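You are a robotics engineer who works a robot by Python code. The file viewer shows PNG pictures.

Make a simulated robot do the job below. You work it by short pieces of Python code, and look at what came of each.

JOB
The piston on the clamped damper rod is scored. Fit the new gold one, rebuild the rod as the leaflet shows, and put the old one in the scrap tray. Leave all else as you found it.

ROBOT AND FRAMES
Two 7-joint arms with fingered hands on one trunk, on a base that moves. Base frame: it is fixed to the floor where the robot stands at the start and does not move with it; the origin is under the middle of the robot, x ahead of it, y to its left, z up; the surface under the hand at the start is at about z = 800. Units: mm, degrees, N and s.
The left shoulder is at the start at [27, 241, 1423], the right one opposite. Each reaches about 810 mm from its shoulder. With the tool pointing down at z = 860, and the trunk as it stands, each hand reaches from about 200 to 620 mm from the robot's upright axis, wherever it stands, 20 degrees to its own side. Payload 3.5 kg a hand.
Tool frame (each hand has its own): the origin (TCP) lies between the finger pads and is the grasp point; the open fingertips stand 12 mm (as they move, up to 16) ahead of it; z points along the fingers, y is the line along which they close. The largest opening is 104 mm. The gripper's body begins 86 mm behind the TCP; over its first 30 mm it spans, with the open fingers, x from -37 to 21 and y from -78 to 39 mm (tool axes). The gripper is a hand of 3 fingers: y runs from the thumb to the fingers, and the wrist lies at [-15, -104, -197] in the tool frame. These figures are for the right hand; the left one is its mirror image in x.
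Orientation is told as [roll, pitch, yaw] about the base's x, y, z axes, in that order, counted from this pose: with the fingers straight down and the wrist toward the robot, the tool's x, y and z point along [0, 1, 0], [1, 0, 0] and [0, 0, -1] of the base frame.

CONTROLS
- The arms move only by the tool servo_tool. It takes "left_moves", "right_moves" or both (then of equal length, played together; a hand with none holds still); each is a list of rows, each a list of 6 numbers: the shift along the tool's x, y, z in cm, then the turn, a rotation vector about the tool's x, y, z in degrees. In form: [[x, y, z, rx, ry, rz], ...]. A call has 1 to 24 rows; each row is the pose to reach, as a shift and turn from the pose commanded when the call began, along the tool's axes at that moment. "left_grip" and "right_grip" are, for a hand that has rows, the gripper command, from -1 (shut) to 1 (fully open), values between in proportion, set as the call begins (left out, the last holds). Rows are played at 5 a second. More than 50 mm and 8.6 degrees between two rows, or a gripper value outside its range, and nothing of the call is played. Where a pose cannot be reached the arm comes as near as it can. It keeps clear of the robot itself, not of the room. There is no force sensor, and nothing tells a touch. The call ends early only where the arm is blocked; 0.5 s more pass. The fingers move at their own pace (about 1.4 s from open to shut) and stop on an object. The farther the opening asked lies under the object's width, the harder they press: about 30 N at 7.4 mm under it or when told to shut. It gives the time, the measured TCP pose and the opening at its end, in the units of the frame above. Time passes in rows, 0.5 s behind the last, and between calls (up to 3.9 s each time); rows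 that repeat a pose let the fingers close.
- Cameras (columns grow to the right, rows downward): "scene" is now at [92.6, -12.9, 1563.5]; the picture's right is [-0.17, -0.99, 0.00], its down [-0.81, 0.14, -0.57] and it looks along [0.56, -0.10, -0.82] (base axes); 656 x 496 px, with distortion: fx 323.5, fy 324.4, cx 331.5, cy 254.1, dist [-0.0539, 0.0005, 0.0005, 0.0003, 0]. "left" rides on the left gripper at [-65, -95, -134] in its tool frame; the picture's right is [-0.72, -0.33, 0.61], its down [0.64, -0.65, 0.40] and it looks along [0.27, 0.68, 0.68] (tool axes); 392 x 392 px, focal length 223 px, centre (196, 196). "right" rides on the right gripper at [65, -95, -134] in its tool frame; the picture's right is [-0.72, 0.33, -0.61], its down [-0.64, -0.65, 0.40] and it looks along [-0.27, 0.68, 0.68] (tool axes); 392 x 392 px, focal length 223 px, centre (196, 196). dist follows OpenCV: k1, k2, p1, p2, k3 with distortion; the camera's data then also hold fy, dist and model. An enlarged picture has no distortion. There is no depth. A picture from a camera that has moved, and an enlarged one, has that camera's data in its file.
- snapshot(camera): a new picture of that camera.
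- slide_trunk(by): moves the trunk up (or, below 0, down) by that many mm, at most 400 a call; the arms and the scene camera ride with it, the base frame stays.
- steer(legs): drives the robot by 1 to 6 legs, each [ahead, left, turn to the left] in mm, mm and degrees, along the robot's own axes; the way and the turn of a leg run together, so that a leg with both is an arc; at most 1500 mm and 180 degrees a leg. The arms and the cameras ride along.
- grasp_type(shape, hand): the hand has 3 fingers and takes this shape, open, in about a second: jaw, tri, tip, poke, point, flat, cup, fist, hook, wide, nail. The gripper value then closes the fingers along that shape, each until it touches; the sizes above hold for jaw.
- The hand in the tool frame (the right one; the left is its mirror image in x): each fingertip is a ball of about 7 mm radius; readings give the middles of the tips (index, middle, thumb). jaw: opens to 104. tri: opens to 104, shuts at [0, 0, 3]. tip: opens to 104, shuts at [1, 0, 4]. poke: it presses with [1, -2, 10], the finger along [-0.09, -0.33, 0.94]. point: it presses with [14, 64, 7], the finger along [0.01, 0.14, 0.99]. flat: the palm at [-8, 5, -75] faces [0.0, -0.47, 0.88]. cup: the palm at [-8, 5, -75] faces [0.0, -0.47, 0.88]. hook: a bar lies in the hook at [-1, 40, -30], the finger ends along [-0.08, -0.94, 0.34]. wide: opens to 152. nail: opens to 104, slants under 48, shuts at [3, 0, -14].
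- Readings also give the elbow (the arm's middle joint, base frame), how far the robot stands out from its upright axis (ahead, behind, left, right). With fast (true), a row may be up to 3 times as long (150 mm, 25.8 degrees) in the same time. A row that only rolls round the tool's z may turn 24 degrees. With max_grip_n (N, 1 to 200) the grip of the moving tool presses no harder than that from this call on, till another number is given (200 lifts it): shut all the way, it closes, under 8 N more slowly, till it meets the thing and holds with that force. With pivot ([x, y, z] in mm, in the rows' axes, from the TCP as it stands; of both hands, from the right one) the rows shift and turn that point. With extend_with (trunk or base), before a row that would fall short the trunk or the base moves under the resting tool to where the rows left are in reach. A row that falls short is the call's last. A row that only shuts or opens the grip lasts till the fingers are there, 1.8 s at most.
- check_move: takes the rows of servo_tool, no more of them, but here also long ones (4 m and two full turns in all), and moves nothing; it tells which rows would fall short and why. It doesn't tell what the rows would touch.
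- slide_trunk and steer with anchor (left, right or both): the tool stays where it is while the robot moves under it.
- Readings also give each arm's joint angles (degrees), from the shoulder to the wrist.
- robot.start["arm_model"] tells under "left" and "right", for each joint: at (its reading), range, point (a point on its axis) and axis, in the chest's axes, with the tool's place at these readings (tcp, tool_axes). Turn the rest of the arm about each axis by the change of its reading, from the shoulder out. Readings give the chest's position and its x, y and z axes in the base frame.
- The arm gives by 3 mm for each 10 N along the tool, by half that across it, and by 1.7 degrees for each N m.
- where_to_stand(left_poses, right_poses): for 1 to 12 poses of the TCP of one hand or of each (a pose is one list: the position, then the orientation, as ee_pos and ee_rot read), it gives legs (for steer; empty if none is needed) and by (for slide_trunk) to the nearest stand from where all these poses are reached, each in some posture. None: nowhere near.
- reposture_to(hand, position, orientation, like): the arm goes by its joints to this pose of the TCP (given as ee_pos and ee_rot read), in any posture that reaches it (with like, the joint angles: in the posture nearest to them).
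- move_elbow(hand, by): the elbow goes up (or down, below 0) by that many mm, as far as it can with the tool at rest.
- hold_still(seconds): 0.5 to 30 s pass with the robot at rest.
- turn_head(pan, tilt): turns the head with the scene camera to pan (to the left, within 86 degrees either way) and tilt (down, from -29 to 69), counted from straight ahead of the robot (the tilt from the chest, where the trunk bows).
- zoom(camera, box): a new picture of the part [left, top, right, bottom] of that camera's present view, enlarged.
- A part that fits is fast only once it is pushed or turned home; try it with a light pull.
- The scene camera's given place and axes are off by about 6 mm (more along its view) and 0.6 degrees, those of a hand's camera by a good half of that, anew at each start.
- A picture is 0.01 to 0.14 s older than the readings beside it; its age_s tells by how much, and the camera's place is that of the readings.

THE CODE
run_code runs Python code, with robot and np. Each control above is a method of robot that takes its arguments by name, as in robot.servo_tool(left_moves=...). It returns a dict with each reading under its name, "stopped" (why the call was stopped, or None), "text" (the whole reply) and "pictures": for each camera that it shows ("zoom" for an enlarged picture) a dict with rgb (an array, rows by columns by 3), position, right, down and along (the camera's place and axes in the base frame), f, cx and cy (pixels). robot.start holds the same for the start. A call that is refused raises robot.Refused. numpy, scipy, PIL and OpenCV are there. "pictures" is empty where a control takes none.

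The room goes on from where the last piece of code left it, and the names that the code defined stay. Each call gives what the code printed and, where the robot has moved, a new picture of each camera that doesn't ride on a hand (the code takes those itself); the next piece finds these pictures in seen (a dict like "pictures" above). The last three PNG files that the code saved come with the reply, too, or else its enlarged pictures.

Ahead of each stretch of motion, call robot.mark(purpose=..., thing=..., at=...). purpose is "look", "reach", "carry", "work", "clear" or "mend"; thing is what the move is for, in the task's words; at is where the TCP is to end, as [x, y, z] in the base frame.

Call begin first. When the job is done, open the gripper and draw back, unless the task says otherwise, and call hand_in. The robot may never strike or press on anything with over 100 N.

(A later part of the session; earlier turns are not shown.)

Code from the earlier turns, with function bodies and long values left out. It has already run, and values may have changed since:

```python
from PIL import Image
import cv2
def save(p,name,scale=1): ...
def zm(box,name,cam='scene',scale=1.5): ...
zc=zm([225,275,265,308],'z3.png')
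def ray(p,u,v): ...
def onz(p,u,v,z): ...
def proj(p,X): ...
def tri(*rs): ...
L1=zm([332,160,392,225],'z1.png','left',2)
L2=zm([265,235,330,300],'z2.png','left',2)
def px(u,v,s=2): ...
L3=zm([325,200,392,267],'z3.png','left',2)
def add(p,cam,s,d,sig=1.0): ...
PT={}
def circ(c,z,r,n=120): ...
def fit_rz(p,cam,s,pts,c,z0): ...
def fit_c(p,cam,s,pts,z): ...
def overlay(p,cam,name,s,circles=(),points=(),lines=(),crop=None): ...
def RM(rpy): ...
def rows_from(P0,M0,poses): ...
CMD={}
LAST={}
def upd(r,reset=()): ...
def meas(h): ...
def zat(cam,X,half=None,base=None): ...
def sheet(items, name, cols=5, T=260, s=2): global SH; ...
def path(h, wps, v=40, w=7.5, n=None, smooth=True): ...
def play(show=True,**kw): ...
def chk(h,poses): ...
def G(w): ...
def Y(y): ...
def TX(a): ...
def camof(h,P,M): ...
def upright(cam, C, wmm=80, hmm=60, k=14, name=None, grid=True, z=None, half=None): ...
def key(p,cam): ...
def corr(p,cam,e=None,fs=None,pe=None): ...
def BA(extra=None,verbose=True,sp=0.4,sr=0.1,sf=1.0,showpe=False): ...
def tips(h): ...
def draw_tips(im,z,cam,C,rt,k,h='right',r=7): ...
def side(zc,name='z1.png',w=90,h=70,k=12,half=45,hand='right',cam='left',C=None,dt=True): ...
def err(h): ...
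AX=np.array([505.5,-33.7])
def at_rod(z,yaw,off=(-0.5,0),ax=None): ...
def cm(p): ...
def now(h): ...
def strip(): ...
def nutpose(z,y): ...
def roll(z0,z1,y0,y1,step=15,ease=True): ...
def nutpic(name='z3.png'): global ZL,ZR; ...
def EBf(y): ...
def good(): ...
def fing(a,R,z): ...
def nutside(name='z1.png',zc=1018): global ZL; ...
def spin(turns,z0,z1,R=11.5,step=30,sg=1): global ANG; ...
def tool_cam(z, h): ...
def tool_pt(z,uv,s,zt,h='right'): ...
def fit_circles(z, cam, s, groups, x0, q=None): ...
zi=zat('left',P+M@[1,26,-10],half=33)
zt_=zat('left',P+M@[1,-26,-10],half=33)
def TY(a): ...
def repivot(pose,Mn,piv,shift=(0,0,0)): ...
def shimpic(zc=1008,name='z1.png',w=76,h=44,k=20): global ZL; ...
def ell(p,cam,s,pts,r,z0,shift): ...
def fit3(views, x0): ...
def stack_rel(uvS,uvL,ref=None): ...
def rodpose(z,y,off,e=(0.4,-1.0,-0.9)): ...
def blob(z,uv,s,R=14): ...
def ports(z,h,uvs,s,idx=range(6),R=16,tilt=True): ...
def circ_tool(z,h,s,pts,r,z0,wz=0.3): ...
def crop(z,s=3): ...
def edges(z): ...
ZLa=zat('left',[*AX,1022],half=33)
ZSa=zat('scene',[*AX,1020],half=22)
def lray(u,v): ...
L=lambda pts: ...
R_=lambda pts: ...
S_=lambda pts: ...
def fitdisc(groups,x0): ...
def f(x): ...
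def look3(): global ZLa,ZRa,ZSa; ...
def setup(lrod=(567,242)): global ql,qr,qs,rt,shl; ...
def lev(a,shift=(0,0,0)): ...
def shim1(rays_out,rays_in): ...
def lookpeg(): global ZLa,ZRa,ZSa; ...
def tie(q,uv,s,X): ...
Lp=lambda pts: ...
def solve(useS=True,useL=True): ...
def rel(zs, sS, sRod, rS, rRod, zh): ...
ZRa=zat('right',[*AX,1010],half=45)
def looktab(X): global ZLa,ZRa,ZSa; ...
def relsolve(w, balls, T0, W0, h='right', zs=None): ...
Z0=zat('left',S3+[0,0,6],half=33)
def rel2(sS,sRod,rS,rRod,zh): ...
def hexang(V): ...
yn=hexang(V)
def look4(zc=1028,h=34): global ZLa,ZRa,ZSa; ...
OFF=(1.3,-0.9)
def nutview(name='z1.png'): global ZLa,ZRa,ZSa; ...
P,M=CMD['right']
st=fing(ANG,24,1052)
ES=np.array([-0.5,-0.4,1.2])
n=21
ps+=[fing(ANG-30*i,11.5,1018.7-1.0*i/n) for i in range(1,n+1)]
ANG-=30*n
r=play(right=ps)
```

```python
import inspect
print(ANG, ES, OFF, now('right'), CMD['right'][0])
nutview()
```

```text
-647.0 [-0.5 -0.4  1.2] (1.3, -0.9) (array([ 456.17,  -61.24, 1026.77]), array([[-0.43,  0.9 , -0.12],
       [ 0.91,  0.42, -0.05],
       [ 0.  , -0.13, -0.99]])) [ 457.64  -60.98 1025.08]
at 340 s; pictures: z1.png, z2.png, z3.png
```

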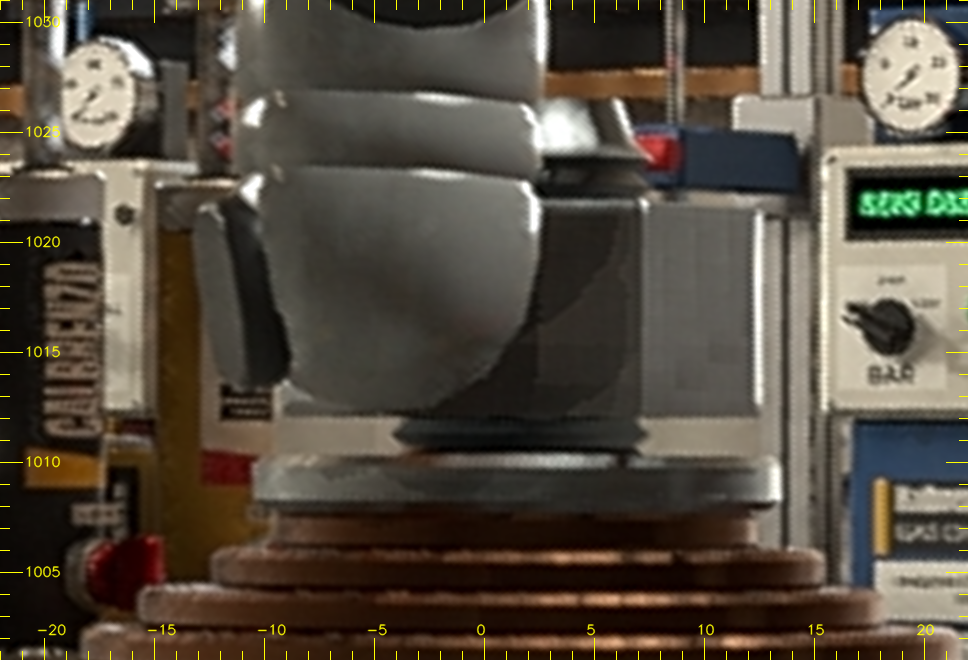

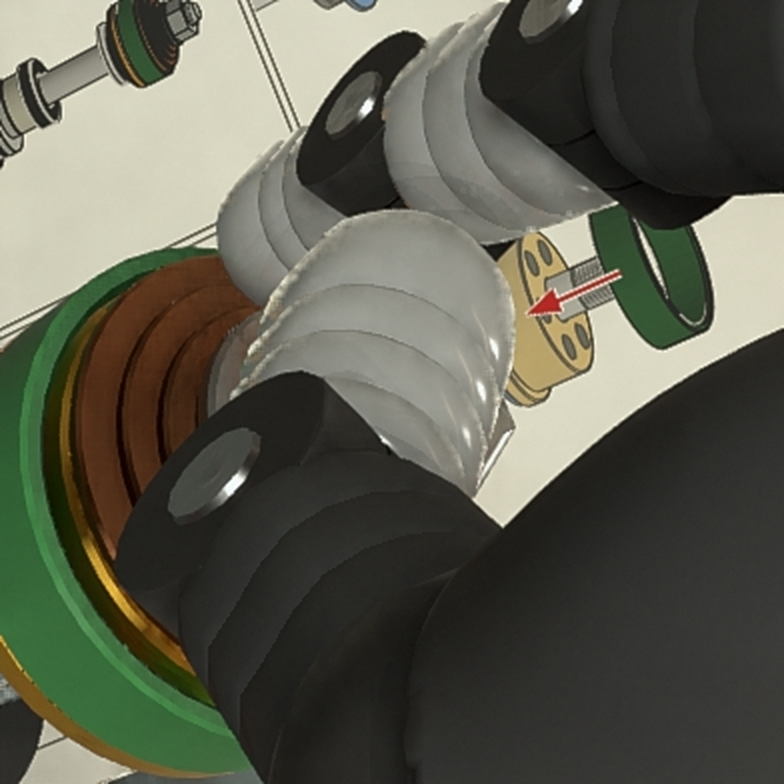

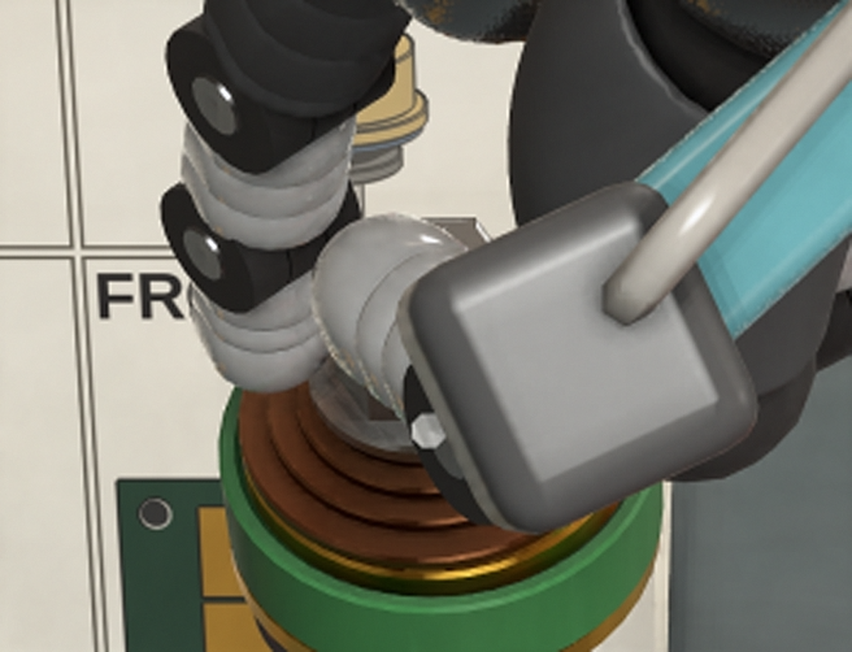

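```python
robot.mark(purpose='work',thing='nut on the damper rod',at=[float(x) for x in fing(ANG-990,11.5,1016.7)[0]])
r=spin(2.75,1017.4,1016.7,R=11.5,step=30,sg=-1)
print(ANG)
nutview()
```

```text
right pos [442.5, -69.4, 1023.9] rot [0.0, 7.8, 25.1] err [-0.78 -0.78 -0.18] w 96.1 tips [[16.4, 59.1, 0.9], [-10.6, -6.7, -56.9], [18.0, 31.0, -27.3]] J [84.8, 33.1, -97.5, 111.8, 53.1, -66.0, 62.5] elbow [305.2, -379.5, 1283.7] chest [19.1, -0.3, 1323.5]
finger [ -17.04    3.94 1014.99]
-1637.0
at 347 s; pictures: scene, z1.png, z2.png, z3.png
```

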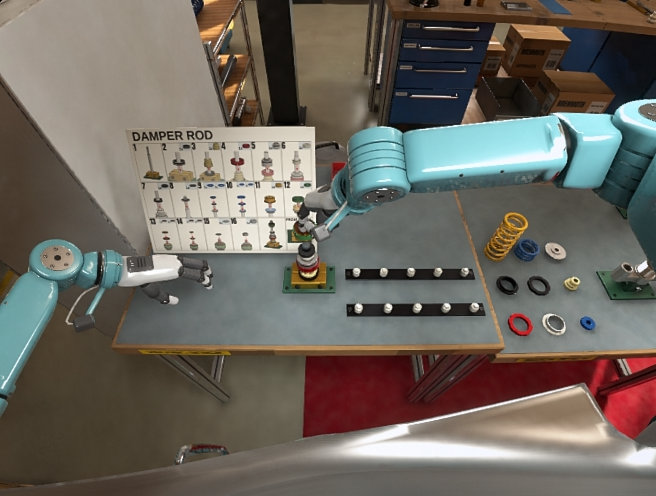

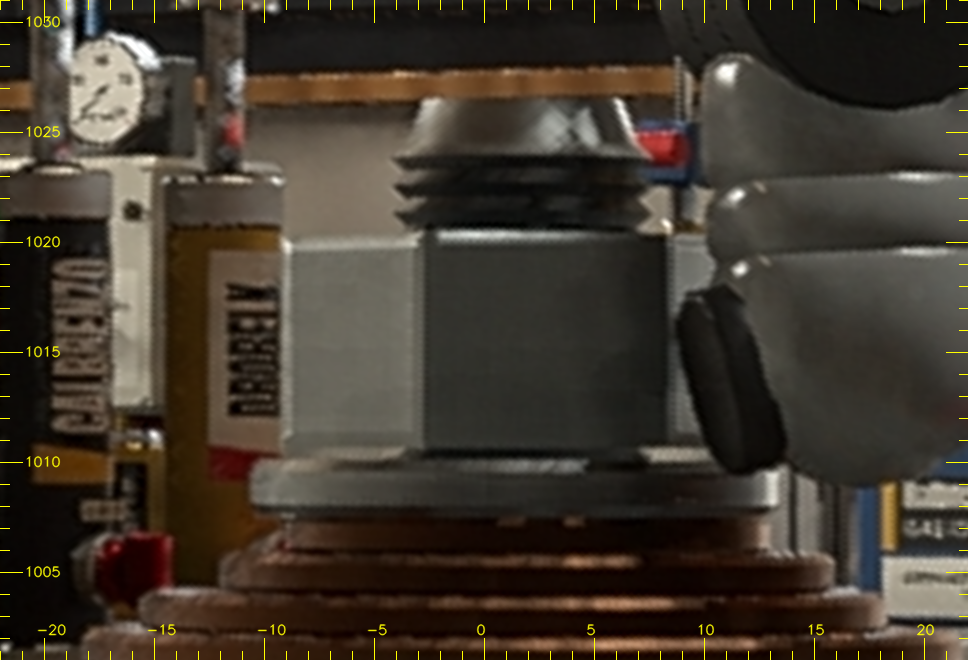

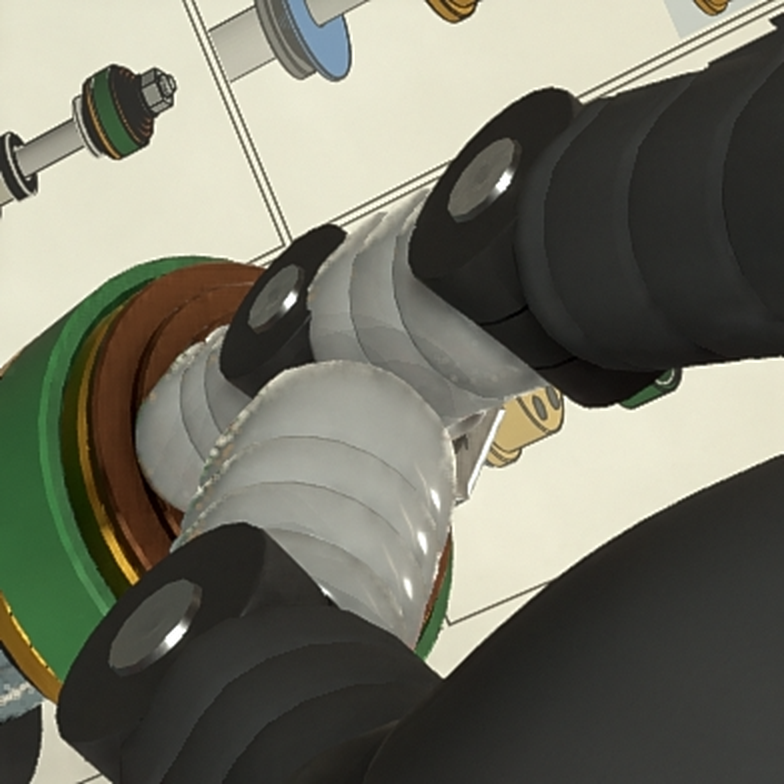

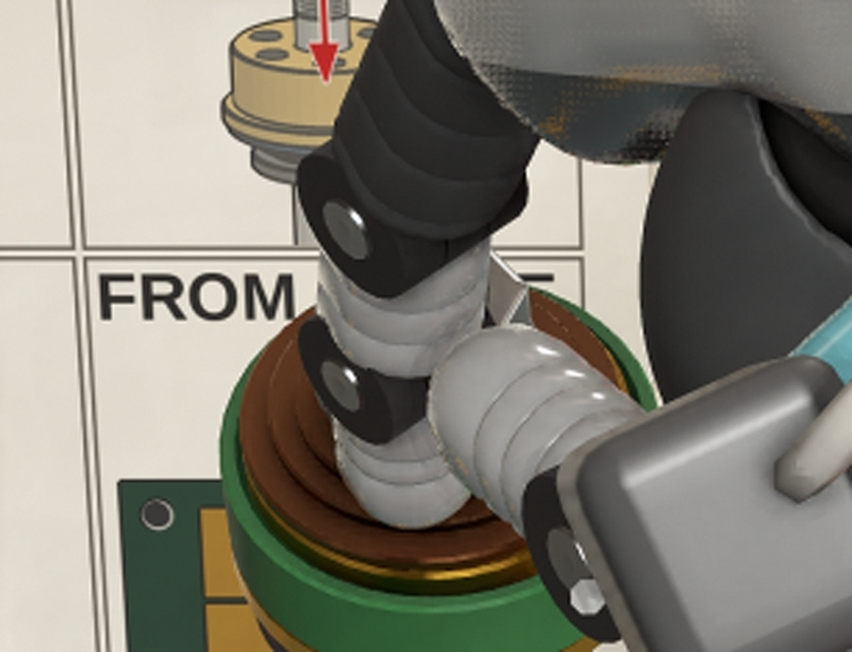

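```python
robot.mark(purpose='work',thing='nut on the damper rod',at=[float(x) for x in fing(ANG-540,11.5,1017.4)[0]])
r=spin(1.5,1017.6,1017.4,R=11.5,step=30,sg=-1)
print(ANG)
nutview()
```

```text
right pos [468.4, -74.8, 1026.6] rot [0.1, 7.5, 24.9] err [3.12 0.54 1.82] w 0.2 tips [[13.5, 67.0, -1.7], [-10.6, -6.7, -56.9], [18.0, 31.0, -27.3]] J [86.0, 32.7, -97.8, 106.8, 55.8, -63.2, 58.4] elbow [307.7, -378.5, 1285.6] chest [19.4, -0.3, 1323.4]
finger [  17.67   -0.79 1019.56]
-2177.0
at 352 s; pictures: scene, z1.png, z2.png, z3.png
```

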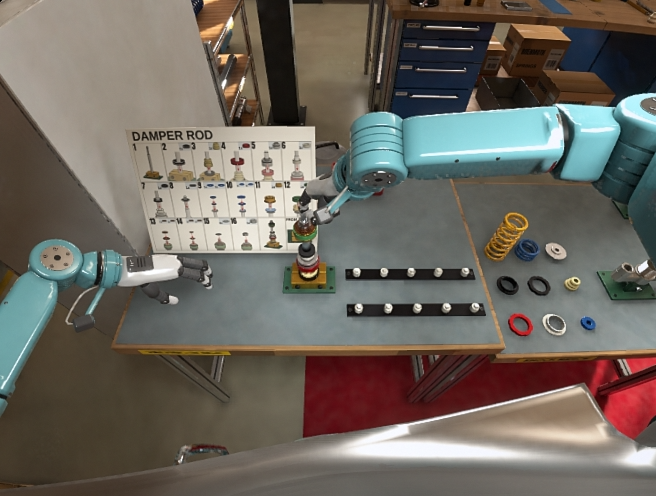

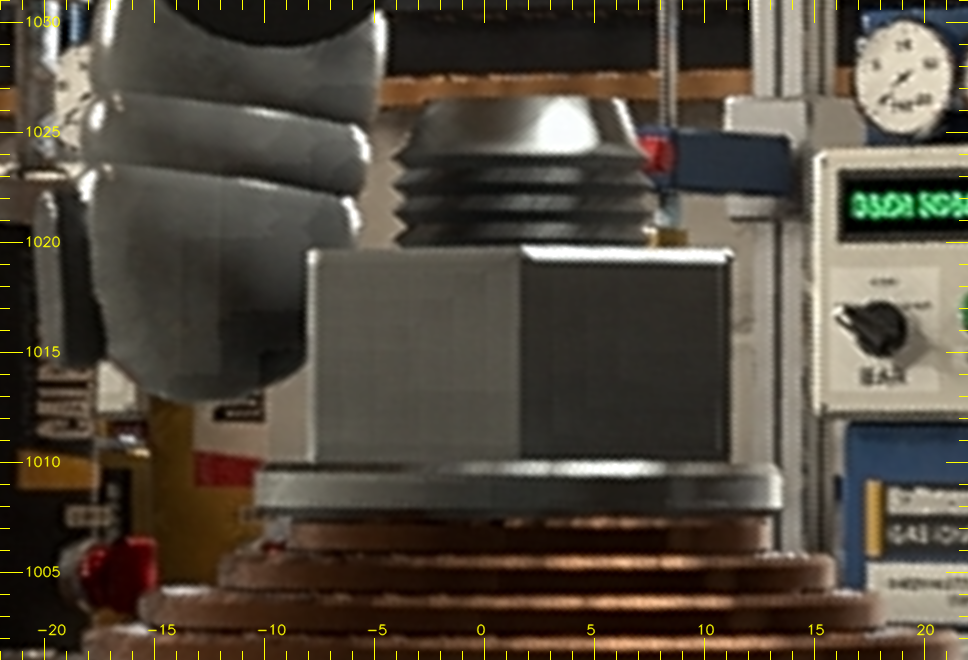

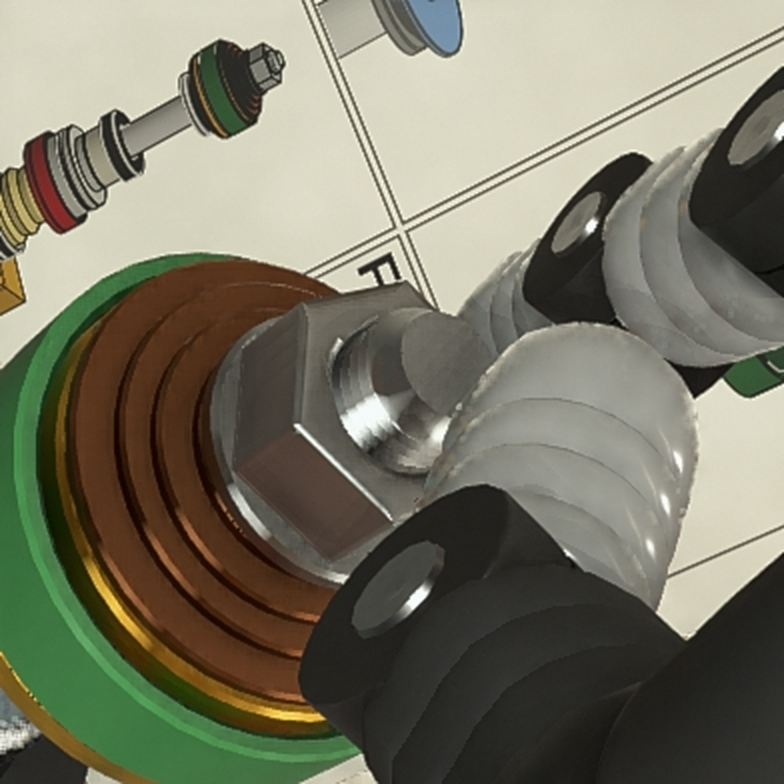

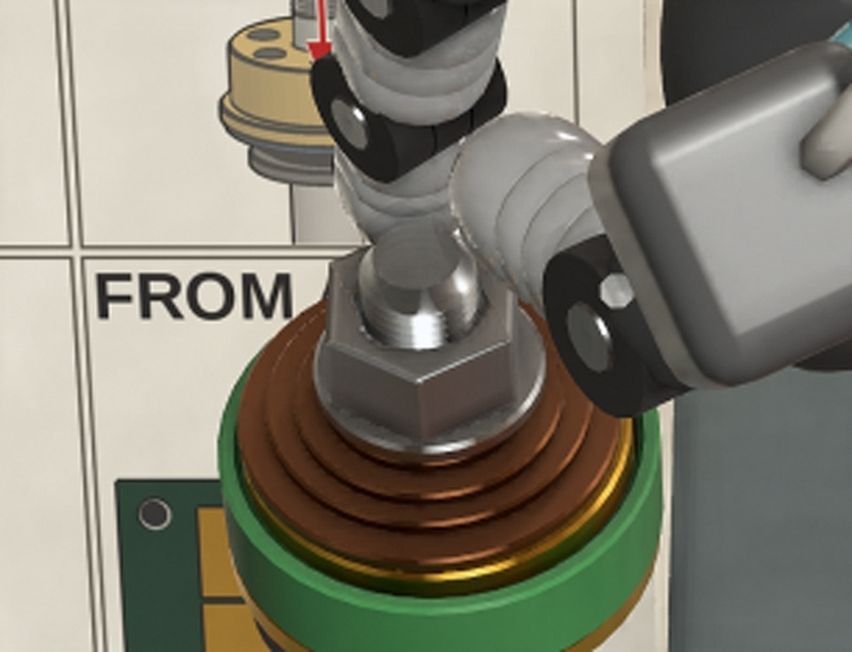

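```python
V=np.array([onz(ZSa,u/1.3,v/1.3,1020.3)[:2] for u,v in [(418,381),(326,337),(331,262),(511,346)]])
print(V-AX)
# hexagon fit from edges
e=[V[1]-V[0],V[2]-V[1],V[3]-V[0]]
print([ (np.degrees(np.arctan2(x[1],x[0]))+90)%60 for x in e],[np.linalg.norm(x) for x in e])
print(now('right'),LAST['right_joint angles'])
```

```text
[[-22.39   5.87]
 [-15.28  14.06]
 [ -5.72  12.46]
 [-19.53  -3.64]]
[np.float64(19.019685531617824), np.float64(20.497868866743786), np.float64(16.726971811428257)] [np.float64(10.846463996778224), np.float64(9.693819445362054), np.float64(9.937531435068212)]
(array([ 466.92,  -75.92, 1027.21]), array([[-0.42,  0.9 , -0.12],
       [ 0.91,  0.42, -0.05],
       [ 0.  , -0.13, -0.99]])) [86.0, 32.7, -97.8, 106.8, 55.8, -63.2, 58.4]
at 352 s; pictures: none, as the robot has not moved
```

```python
print({k:(v if k!='rgb' else v.shape) for k,v in ZSa.items()})
q=corr(ZSa,'scene')
V=np.array([onz(q,u/1.3,v/1.3,1020.3)[:2] for u,v in [(418,381),(326,337),(331,262),(511,346)]])
print(V-AX)
e=[V[1]-V[0],V[2]-V[1],V[3]-V[0]]
print([ (np.degrees(np.arctan2(x[1],x[0]))+90)%60 for x in e],[np.linalg.norm(x) for x in e])
q=corr(ZRa,'right')
V=np.array([onz(q,u/2,v/2,1020.3)[:2] for u,v in [(296,425),(305,304),(405,281),(392,520)]])
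print(V-AX)
e=[V[1]-V[0],V[2]-V[1],V[3]-V[0]]
print([ (np.degrees(np.arctan2(x[1],x[0]))+90)%60 for x in e],[np.linalg.norm(x) for x in e])
```

```text
{'position': array([ 109.1,  -12.7, 1463. ]), 'right': array([-0.17, -0.99,  0.  ]), 'down': array([-0.81,  0.14, -0.57]), 'along': array([ 0.56, -0.1 , -0.82]), 'f': 4540.3, 'cx': 711.9, 'cy': 711.2, 'age_s': 0.023, 'rgb': (502, 656, 3)}
[[-10.77   1.92]
 [ -3.42  10.35]
 [  6.51   8.68]
 [ -7.77  -7.9 ]]
[np.float64(18.892689513344123), np.float64(20.451335122715705), np.float64(16.9925032918279)] [np.float64(11.183037801467131), np.float64(10.069394220137177), np.float64(10.268982051524723)]
[[-10.35   0.87]
 [ -3.6    9.16]
 [  6.87   7.69]
 [ -6.68  -8.98]]
[np.float64(20.85720032574619), np.float64(21.992073637327948), np.float64(20.453407704013927)] [np.float64(10.69426193249104), np.float64(10.574223550067856), np.float64(10.511546264841684)]
at 352 s; pictures: none, as the robot has not moved
```

```python
OFF=(0.8,-0.6)
robot.mark(purpose='reach',thing='nut on the damper rod',at=[float(x) for x in nutpose(1019.3,80)[0]])
ps=path('right',[fing(ANG,21,1022),fing(ANG,24,1042),nutpose(1056,80)],v=30,w=8)
r=play(right=ps)
r=robot.grasp_type(shape='tip',hand='right'); upd(r); print(r['text'][:300])
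ps=path('right',[nutpose(1034,80),nutpose(1019.3,80)],v=7)
r=play(right=ps+[ps[-1]],right_grip=G(36),max_grip_n=12)
print(tips('right')-[*AX,0])
nutview()
```

```text
right pos [506.4, -32.3, 1058.6] rot [0.1, 0.0, 79.8] err [0.53 0.65 2.  ] w 0.2 tips [[13.9, 63.4, 0.0], [-10.6, -6.7, -56.9], [18.0, 31.0, -27.3]] J [83.0, 26.2, -87.4, 80.7, 100.0, -53.9, -31.9] elbow [318.4, -348.3, 1273.7] chest [19.6, 0.2, 1324.1]
clock: 355.1
left_ee_pos: [458.9, 209.5, 906.5]
left_ee_rot: [0.2, -14.8, -75.0]
left_gripper_width: 62.4
left_shape: tri
left_fingertips: [[-8.5, 37.9, 3.9], [9.8, 37.8, 4.0], [0.1, -39.9, 2.8]]
left_joint angles: [25.1, 35.1, -24.4, 79.4, 88.5, -67.4, -72.7]
left_elbow: [159.3, 406.1, 1098.0]
righ
right pos [505.5, -34.5, 1020.4] rot [0.1, 0.0, 79.7] err [-0.37 -1.55  0.5 ] w 35.3 tips [[0.0, 25.0, 3.4], [-9.2, -4.2, -47.5], [-0.1, -25.6, 3.1]] J [80.0, 25.5, -89.4, 78.6, 99.4, -50.4, -34.4] elbow [315.9, -346.3, 1259.3] chest [18.4, -0.3, 1323.3]
[[   4.46   23.8  1017.  ]
 [   8.38   -6.59 1067.88]
 [  -4.48  -26.   1017.3 ]]
at 357 s; pictures: scene, z1.png, z2.png, z3.png
```

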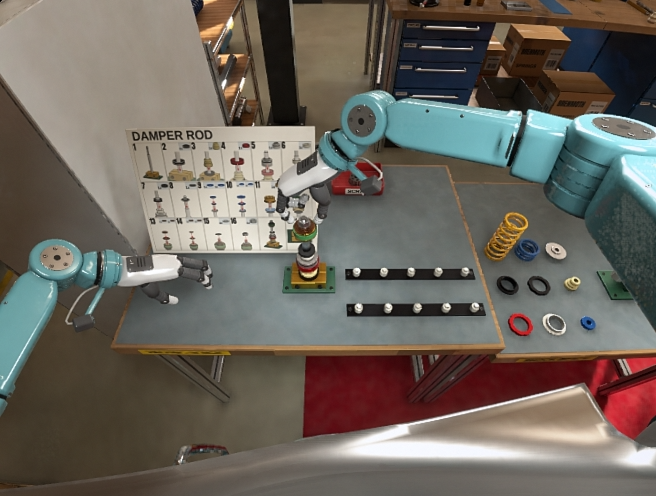

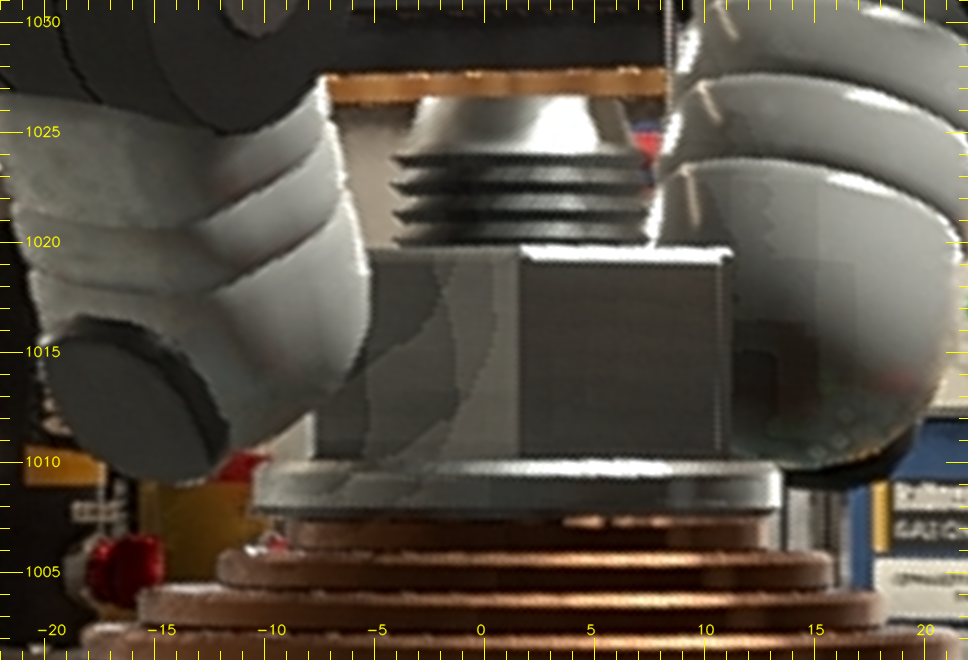

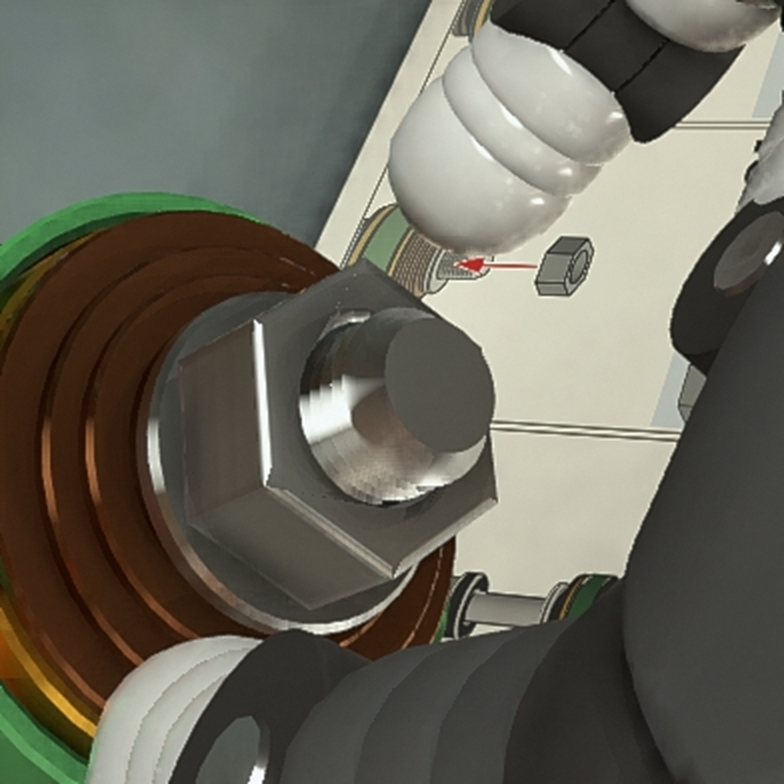

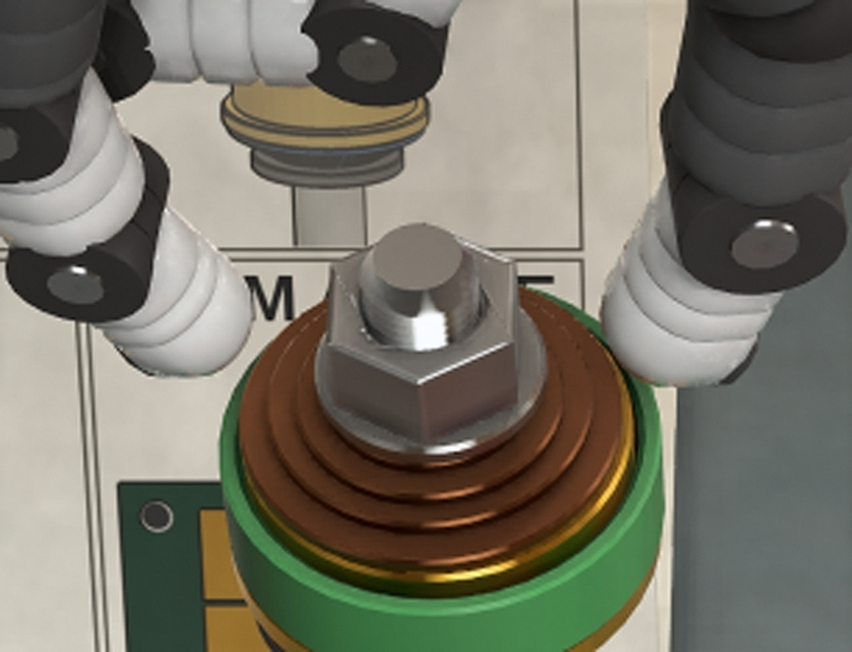

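```python
robot.mark(purpose='work',thing='nut on the damper rod',at=[float(x) for x in nutpose(1019.0,-70)[0]])
r=play(right=[CMD['right']],right_grip=-1,max_grip_n=12)
print(good())
if good():
    r=play(right=roll(1019.3,1019.0,80,-70,step=10))
    print(good())
nutview()
```

```text
right pos [505.5, -34.6, 1020.4] rot [0.1, 0.0, 79.7] err [-0.37 -1.65  0.5 ] w 15.5 tips [[0.5, 14.3, 2.4], [-9.0, -3.7, -52.0], [-0.2, -14.4, 3.2]] J [80.0, 25.5, -89.4, 78.6, 99.4, -50.4, -34.4] elbow [315.9, -346.3, 1259.3] chest [18.4, -0.4, 1323.3]
True
right pos [505.1, -34.1, 1020.2] rot [0.5, 0.0, -70.1] err [-0.05 -1.36  0.7 ] w 16.1 tips [[0.5, 14.3, 2.4], [-9.0, -2.5, -59.1], [-1.4, -14.8, 3.2]] J [79.6, -4.5, -91.3, 63.6, 52.6, -111.3, 135.6] elbow [329.6, -190.5, 1250.8] chest [17.8, 1.1, 1323.4]
True
at 363 s; pictures: scene, z1.png, z2.png, z3.png
```

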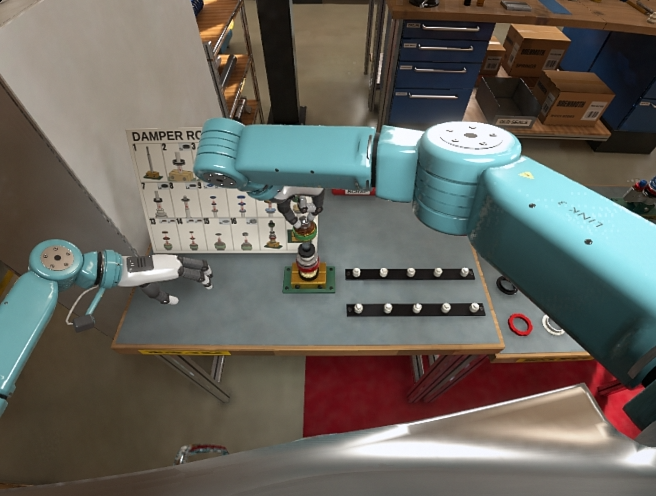

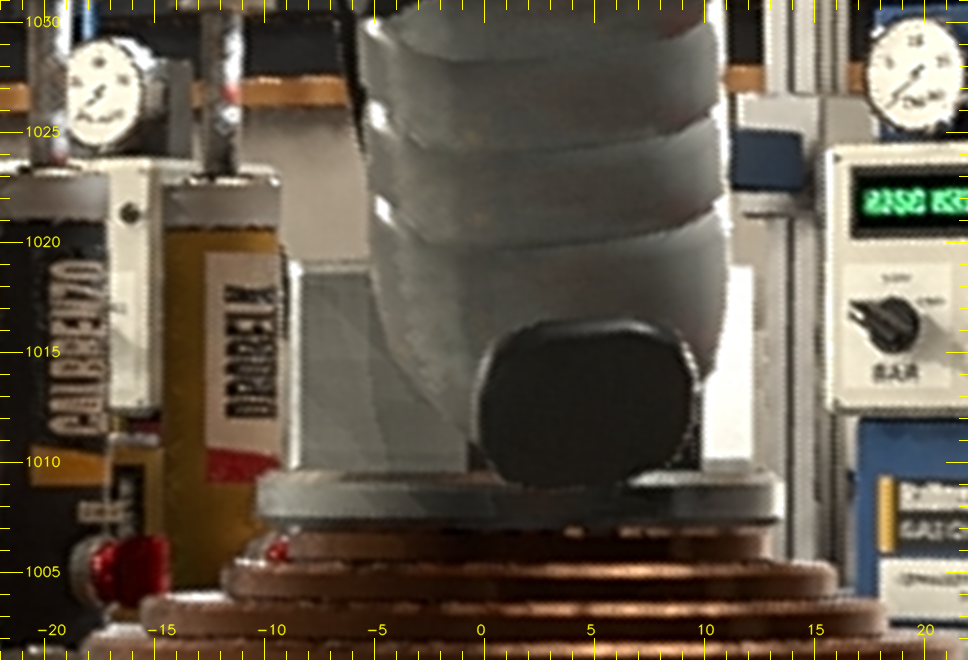

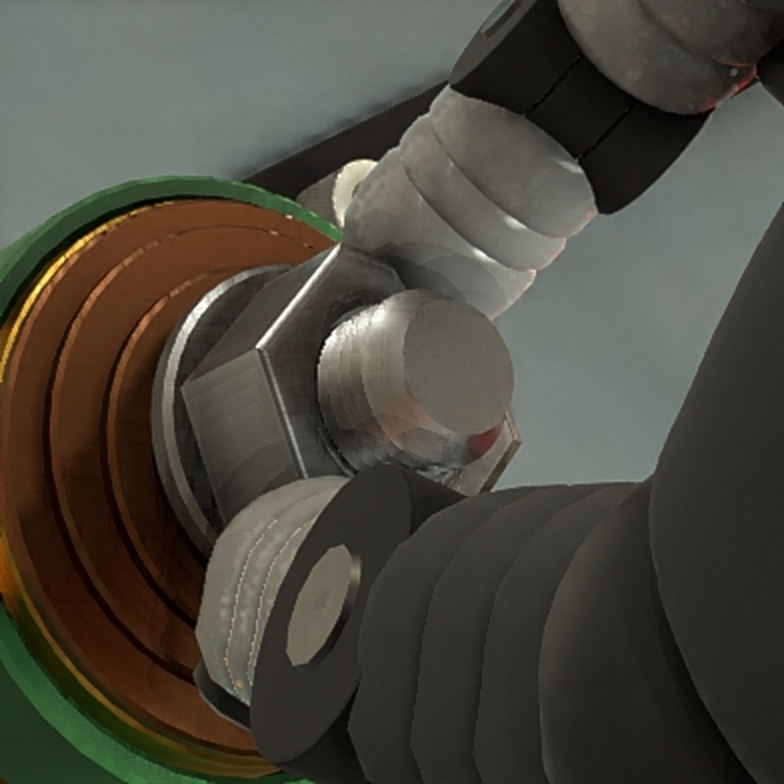

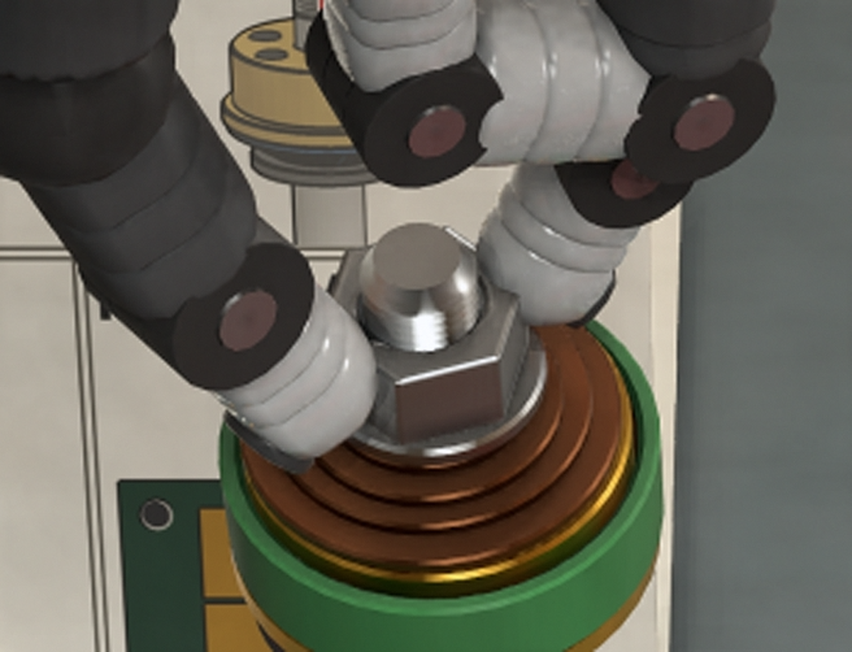

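```python
def flats(Z,cam,pts,s,z=1019.8):
    q=corr(Z,cam); V=np.array([onz(q,u/s,v/s,z)[:2] for u,v in pts]); e=np.diff(V,axis=0)
    a=np.degrees(np.arctan2(e[:,1],e[:,0]))+90
    print(np.round(V-AX,1).tolist(),np.round(a%60,1),np.round(np.linalg.norm(e,axis=1),1))
flats(ZSa,'scene',[(397,383),(499,358),(519,297)],1.3)
flats(ZRa,'right',[(305,478),(259,349),(338,247)],2)
```

```text
[[-10.3, 4.1], [-8.7, -6.5], [-1.0, -9.6]] [8.3 8.3] [10.7  8.3]
[[-0.1, 9.6], [8.0, 6.7], [9.7, -3.6]] [10.4  9.1] [ 8.7 10.4]
at 363 s; pictures: none, as the robot has not moved
```

```python
robot.mark(purpose='work',thing='nut on the damper rod',at=[float(x) for x in nutpose(1018.8,69)[0]])
r=play(right=[CMD['right']],right_grip=G(34),show=False)
r=play(right=roll(1019.0,1018.8,-70,69,step=18))
r=play(right=[CMD['right']],right_grip=-1,max_grip_n=12)
print(good(), tips('right')-[*AX,0])
if good():
    robot.mark(purpose='work',thing='nut on the damper rod',at=[float(x) for x in nutpose(1018.6,-11)[0]])
    r=play(right=roll(1018.8,1018.6,69,-11,step=6))
    print(good())
nutview()
```

```text
right pos [507.5, -32.1, 1021.0] rot [0.0, -0.4, 69.1] err [1.6  1.03 1.6 ] w 35.2 tips [[0.4, 24.3, 3.6], [-8.5, -3.7, -46.7], [-0.2, -24.9, 2.5]] J [88.5, 26.7, -103.6, 84.6, 97.6, -37.5, -16.4] elbow [320.0, -350.1, 1293.5] chest [18.0, 1.4, 1323.7]
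right pos [507.3, -32.4, 1020.6] rot [0.0, -0.3, 69.0] err [1.4  0.73 1.2 ] w 14.7 tips [[-0.1, 12.9, 4.2], [-8.1, -3.1, -50.9], [0.4, -15.4, 3.1]] J [88.5, 26.7, -103.6, 84.6, 97.4, -37.5, -16.2] elbow [320.0, -350.1, 1293.5] chest [18.0, 1.2, 1323.7]
True [[   6.52   13.33 1016.47]
 [   8.16   -4.75 1071.48]
 [  -4.09  -12.92 1017.42]]
right pos [507.8, -39.9, 1019.3] rot [0.3, -0.7, -11.5] err [ 2.16 -5.94  0.2 ] w 11.3 tips [[2.0, 11.0, 4.3], [-7.9, -1.8, -59.1], [-5.3, -13.0, 1.2]] J [88.5, 15.6, -104.6, 96.5, 45.4, -80.1, 102.5] elbow [336.8, -297.0, 1288.7] chest [19.6, -1.4, 1322.4]
False
at 372 s; pictures: scene, z1.png, z2.png, z3.png
```

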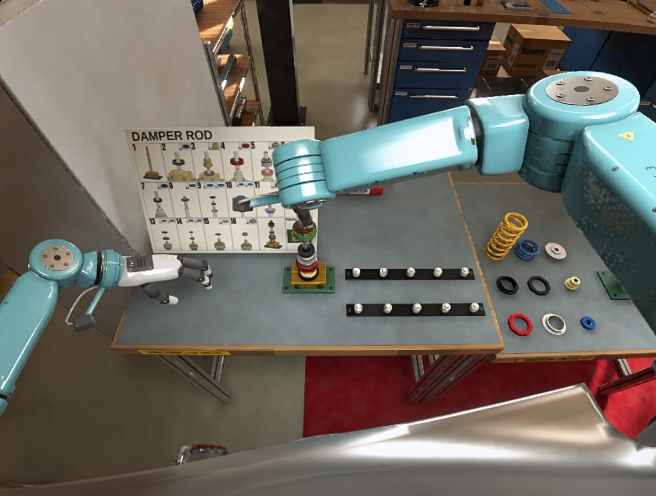

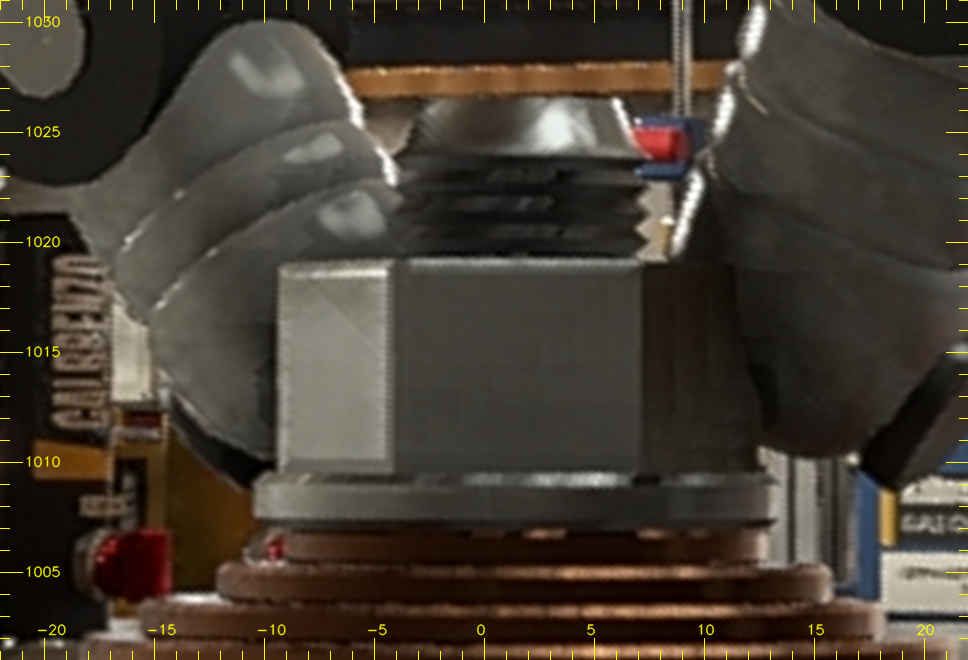

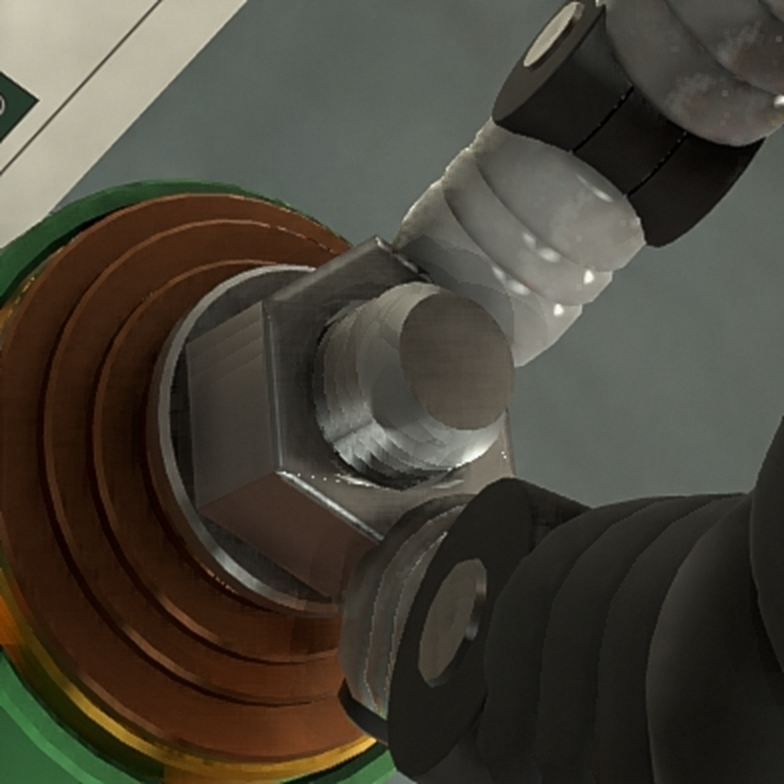

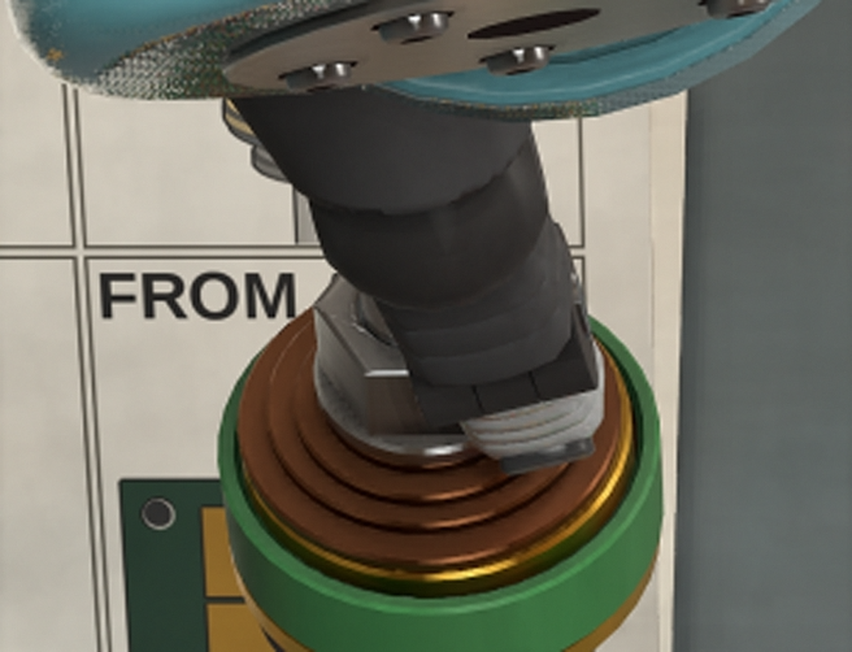

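```python
flats(ZRa,'right',[(378,540),(277,470),(266,300),(378,237)],2)
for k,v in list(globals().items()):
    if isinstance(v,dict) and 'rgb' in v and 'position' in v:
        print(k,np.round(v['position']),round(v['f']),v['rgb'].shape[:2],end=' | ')
print()
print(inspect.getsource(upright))
```

```text
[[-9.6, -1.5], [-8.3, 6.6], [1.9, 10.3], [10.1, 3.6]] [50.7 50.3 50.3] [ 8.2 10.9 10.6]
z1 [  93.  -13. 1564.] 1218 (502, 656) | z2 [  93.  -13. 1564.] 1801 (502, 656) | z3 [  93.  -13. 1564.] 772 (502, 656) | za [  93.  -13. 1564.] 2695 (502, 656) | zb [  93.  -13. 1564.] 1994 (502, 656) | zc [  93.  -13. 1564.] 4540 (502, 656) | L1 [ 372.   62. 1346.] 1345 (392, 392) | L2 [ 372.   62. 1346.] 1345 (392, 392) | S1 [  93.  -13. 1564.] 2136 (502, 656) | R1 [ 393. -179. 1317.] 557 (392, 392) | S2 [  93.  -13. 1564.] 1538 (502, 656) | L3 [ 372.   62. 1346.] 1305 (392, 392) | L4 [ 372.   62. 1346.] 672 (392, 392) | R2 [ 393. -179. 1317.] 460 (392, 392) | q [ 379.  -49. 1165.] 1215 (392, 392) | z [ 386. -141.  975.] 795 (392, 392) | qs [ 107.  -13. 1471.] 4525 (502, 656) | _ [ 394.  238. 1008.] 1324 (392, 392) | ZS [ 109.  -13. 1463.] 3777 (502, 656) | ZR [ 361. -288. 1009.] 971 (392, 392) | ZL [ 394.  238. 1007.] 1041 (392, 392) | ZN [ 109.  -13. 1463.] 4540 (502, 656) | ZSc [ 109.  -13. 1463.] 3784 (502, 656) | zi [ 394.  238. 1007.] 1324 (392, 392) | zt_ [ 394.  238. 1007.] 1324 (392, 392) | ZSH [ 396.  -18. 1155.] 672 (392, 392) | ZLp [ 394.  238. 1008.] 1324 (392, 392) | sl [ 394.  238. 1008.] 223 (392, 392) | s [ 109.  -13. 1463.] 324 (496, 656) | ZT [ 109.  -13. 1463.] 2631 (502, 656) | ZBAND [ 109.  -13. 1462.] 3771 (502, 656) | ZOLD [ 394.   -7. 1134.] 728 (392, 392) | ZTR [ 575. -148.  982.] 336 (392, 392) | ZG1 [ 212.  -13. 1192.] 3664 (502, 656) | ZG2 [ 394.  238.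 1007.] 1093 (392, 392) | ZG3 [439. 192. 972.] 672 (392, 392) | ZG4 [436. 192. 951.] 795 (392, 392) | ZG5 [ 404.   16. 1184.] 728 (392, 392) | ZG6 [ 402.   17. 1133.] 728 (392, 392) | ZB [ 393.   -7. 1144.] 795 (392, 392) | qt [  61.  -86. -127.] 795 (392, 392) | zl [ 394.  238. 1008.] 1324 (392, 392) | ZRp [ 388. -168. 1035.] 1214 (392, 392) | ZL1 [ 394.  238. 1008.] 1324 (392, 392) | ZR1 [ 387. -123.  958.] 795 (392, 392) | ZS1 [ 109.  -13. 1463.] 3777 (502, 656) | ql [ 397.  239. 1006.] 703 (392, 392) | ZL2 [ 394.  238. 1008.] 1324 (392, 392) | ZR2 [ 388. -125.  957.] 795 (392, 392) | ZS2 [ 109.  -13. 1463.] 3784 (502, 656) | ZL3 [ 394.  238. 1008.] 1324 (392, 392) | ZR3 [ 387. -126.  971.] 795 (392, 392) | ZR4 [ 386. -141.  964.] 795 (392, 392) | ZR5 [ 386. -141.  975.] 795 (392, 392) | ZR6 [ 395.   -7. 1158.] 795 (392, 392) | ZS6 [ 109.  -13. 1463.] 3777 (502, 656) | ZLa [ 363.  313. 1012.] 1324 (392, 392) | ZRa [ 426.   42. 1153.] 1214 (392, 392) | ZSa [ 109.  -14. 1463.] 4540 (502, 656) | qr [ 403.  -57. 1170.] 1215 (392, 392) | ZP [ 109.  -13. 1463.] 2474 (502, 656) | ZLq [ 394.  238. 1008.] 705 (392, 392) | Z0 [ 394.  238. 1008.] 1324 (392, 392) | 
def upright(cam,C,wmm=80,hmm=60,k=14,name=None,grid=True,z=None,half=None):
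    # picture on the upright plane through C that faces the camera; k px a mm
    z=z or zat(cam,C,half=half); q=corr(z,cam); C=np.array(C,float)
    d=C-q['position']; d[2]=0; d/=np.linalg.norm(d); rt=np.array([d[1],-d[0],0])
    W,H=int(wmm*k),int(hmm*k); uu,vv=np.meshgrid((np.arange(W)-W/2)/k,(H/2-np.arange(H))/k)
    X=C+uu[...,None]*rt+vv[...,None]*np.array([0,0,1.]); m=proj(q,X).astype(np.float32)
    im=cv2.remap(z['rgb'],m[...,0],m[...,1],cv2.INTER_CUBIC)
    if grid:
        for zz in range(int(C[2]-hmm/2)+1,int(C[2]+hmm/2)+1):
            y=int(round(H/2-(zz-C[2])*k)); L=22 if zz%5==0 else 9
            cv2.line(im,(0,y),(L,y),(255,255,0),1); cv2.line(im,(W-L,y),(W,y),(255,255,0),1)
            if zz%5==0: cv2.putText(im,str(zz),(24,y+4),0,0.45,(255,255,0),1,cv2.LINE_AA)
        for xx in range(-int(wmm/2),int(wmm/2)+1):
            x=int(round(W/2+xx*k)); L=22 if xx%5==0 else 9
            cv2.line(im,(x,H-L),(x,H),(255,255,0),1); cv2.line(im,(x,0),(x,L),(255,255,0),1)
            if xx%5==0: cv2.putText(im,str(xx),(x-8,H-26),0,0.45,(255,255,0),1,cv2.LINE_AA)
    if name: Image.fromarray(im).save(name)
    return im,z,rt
at 372 s; pictures: none, as the robot has not moved
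```

```python
save(zc,'z1.png',1.3)
ims=[cv2.resize(x['rgb'],(392,392)) for x in (L1,L2,L3,Z0,zi,zt_)]
Image.fromarray(np.vstack([np.hstack(ims[:3]),np.hstack(ims[3:])])).save('z2.png')
import glob,os,time
fs=sorted(glob.glob('*.png'),key=os.path.getmtime); print(len(fs),fs[:60])
```

```text
4 ['s.png', 'z3.png', 'z1.png', 'z2.png']
at 372 s; pictures: z1.png, z2.png
```

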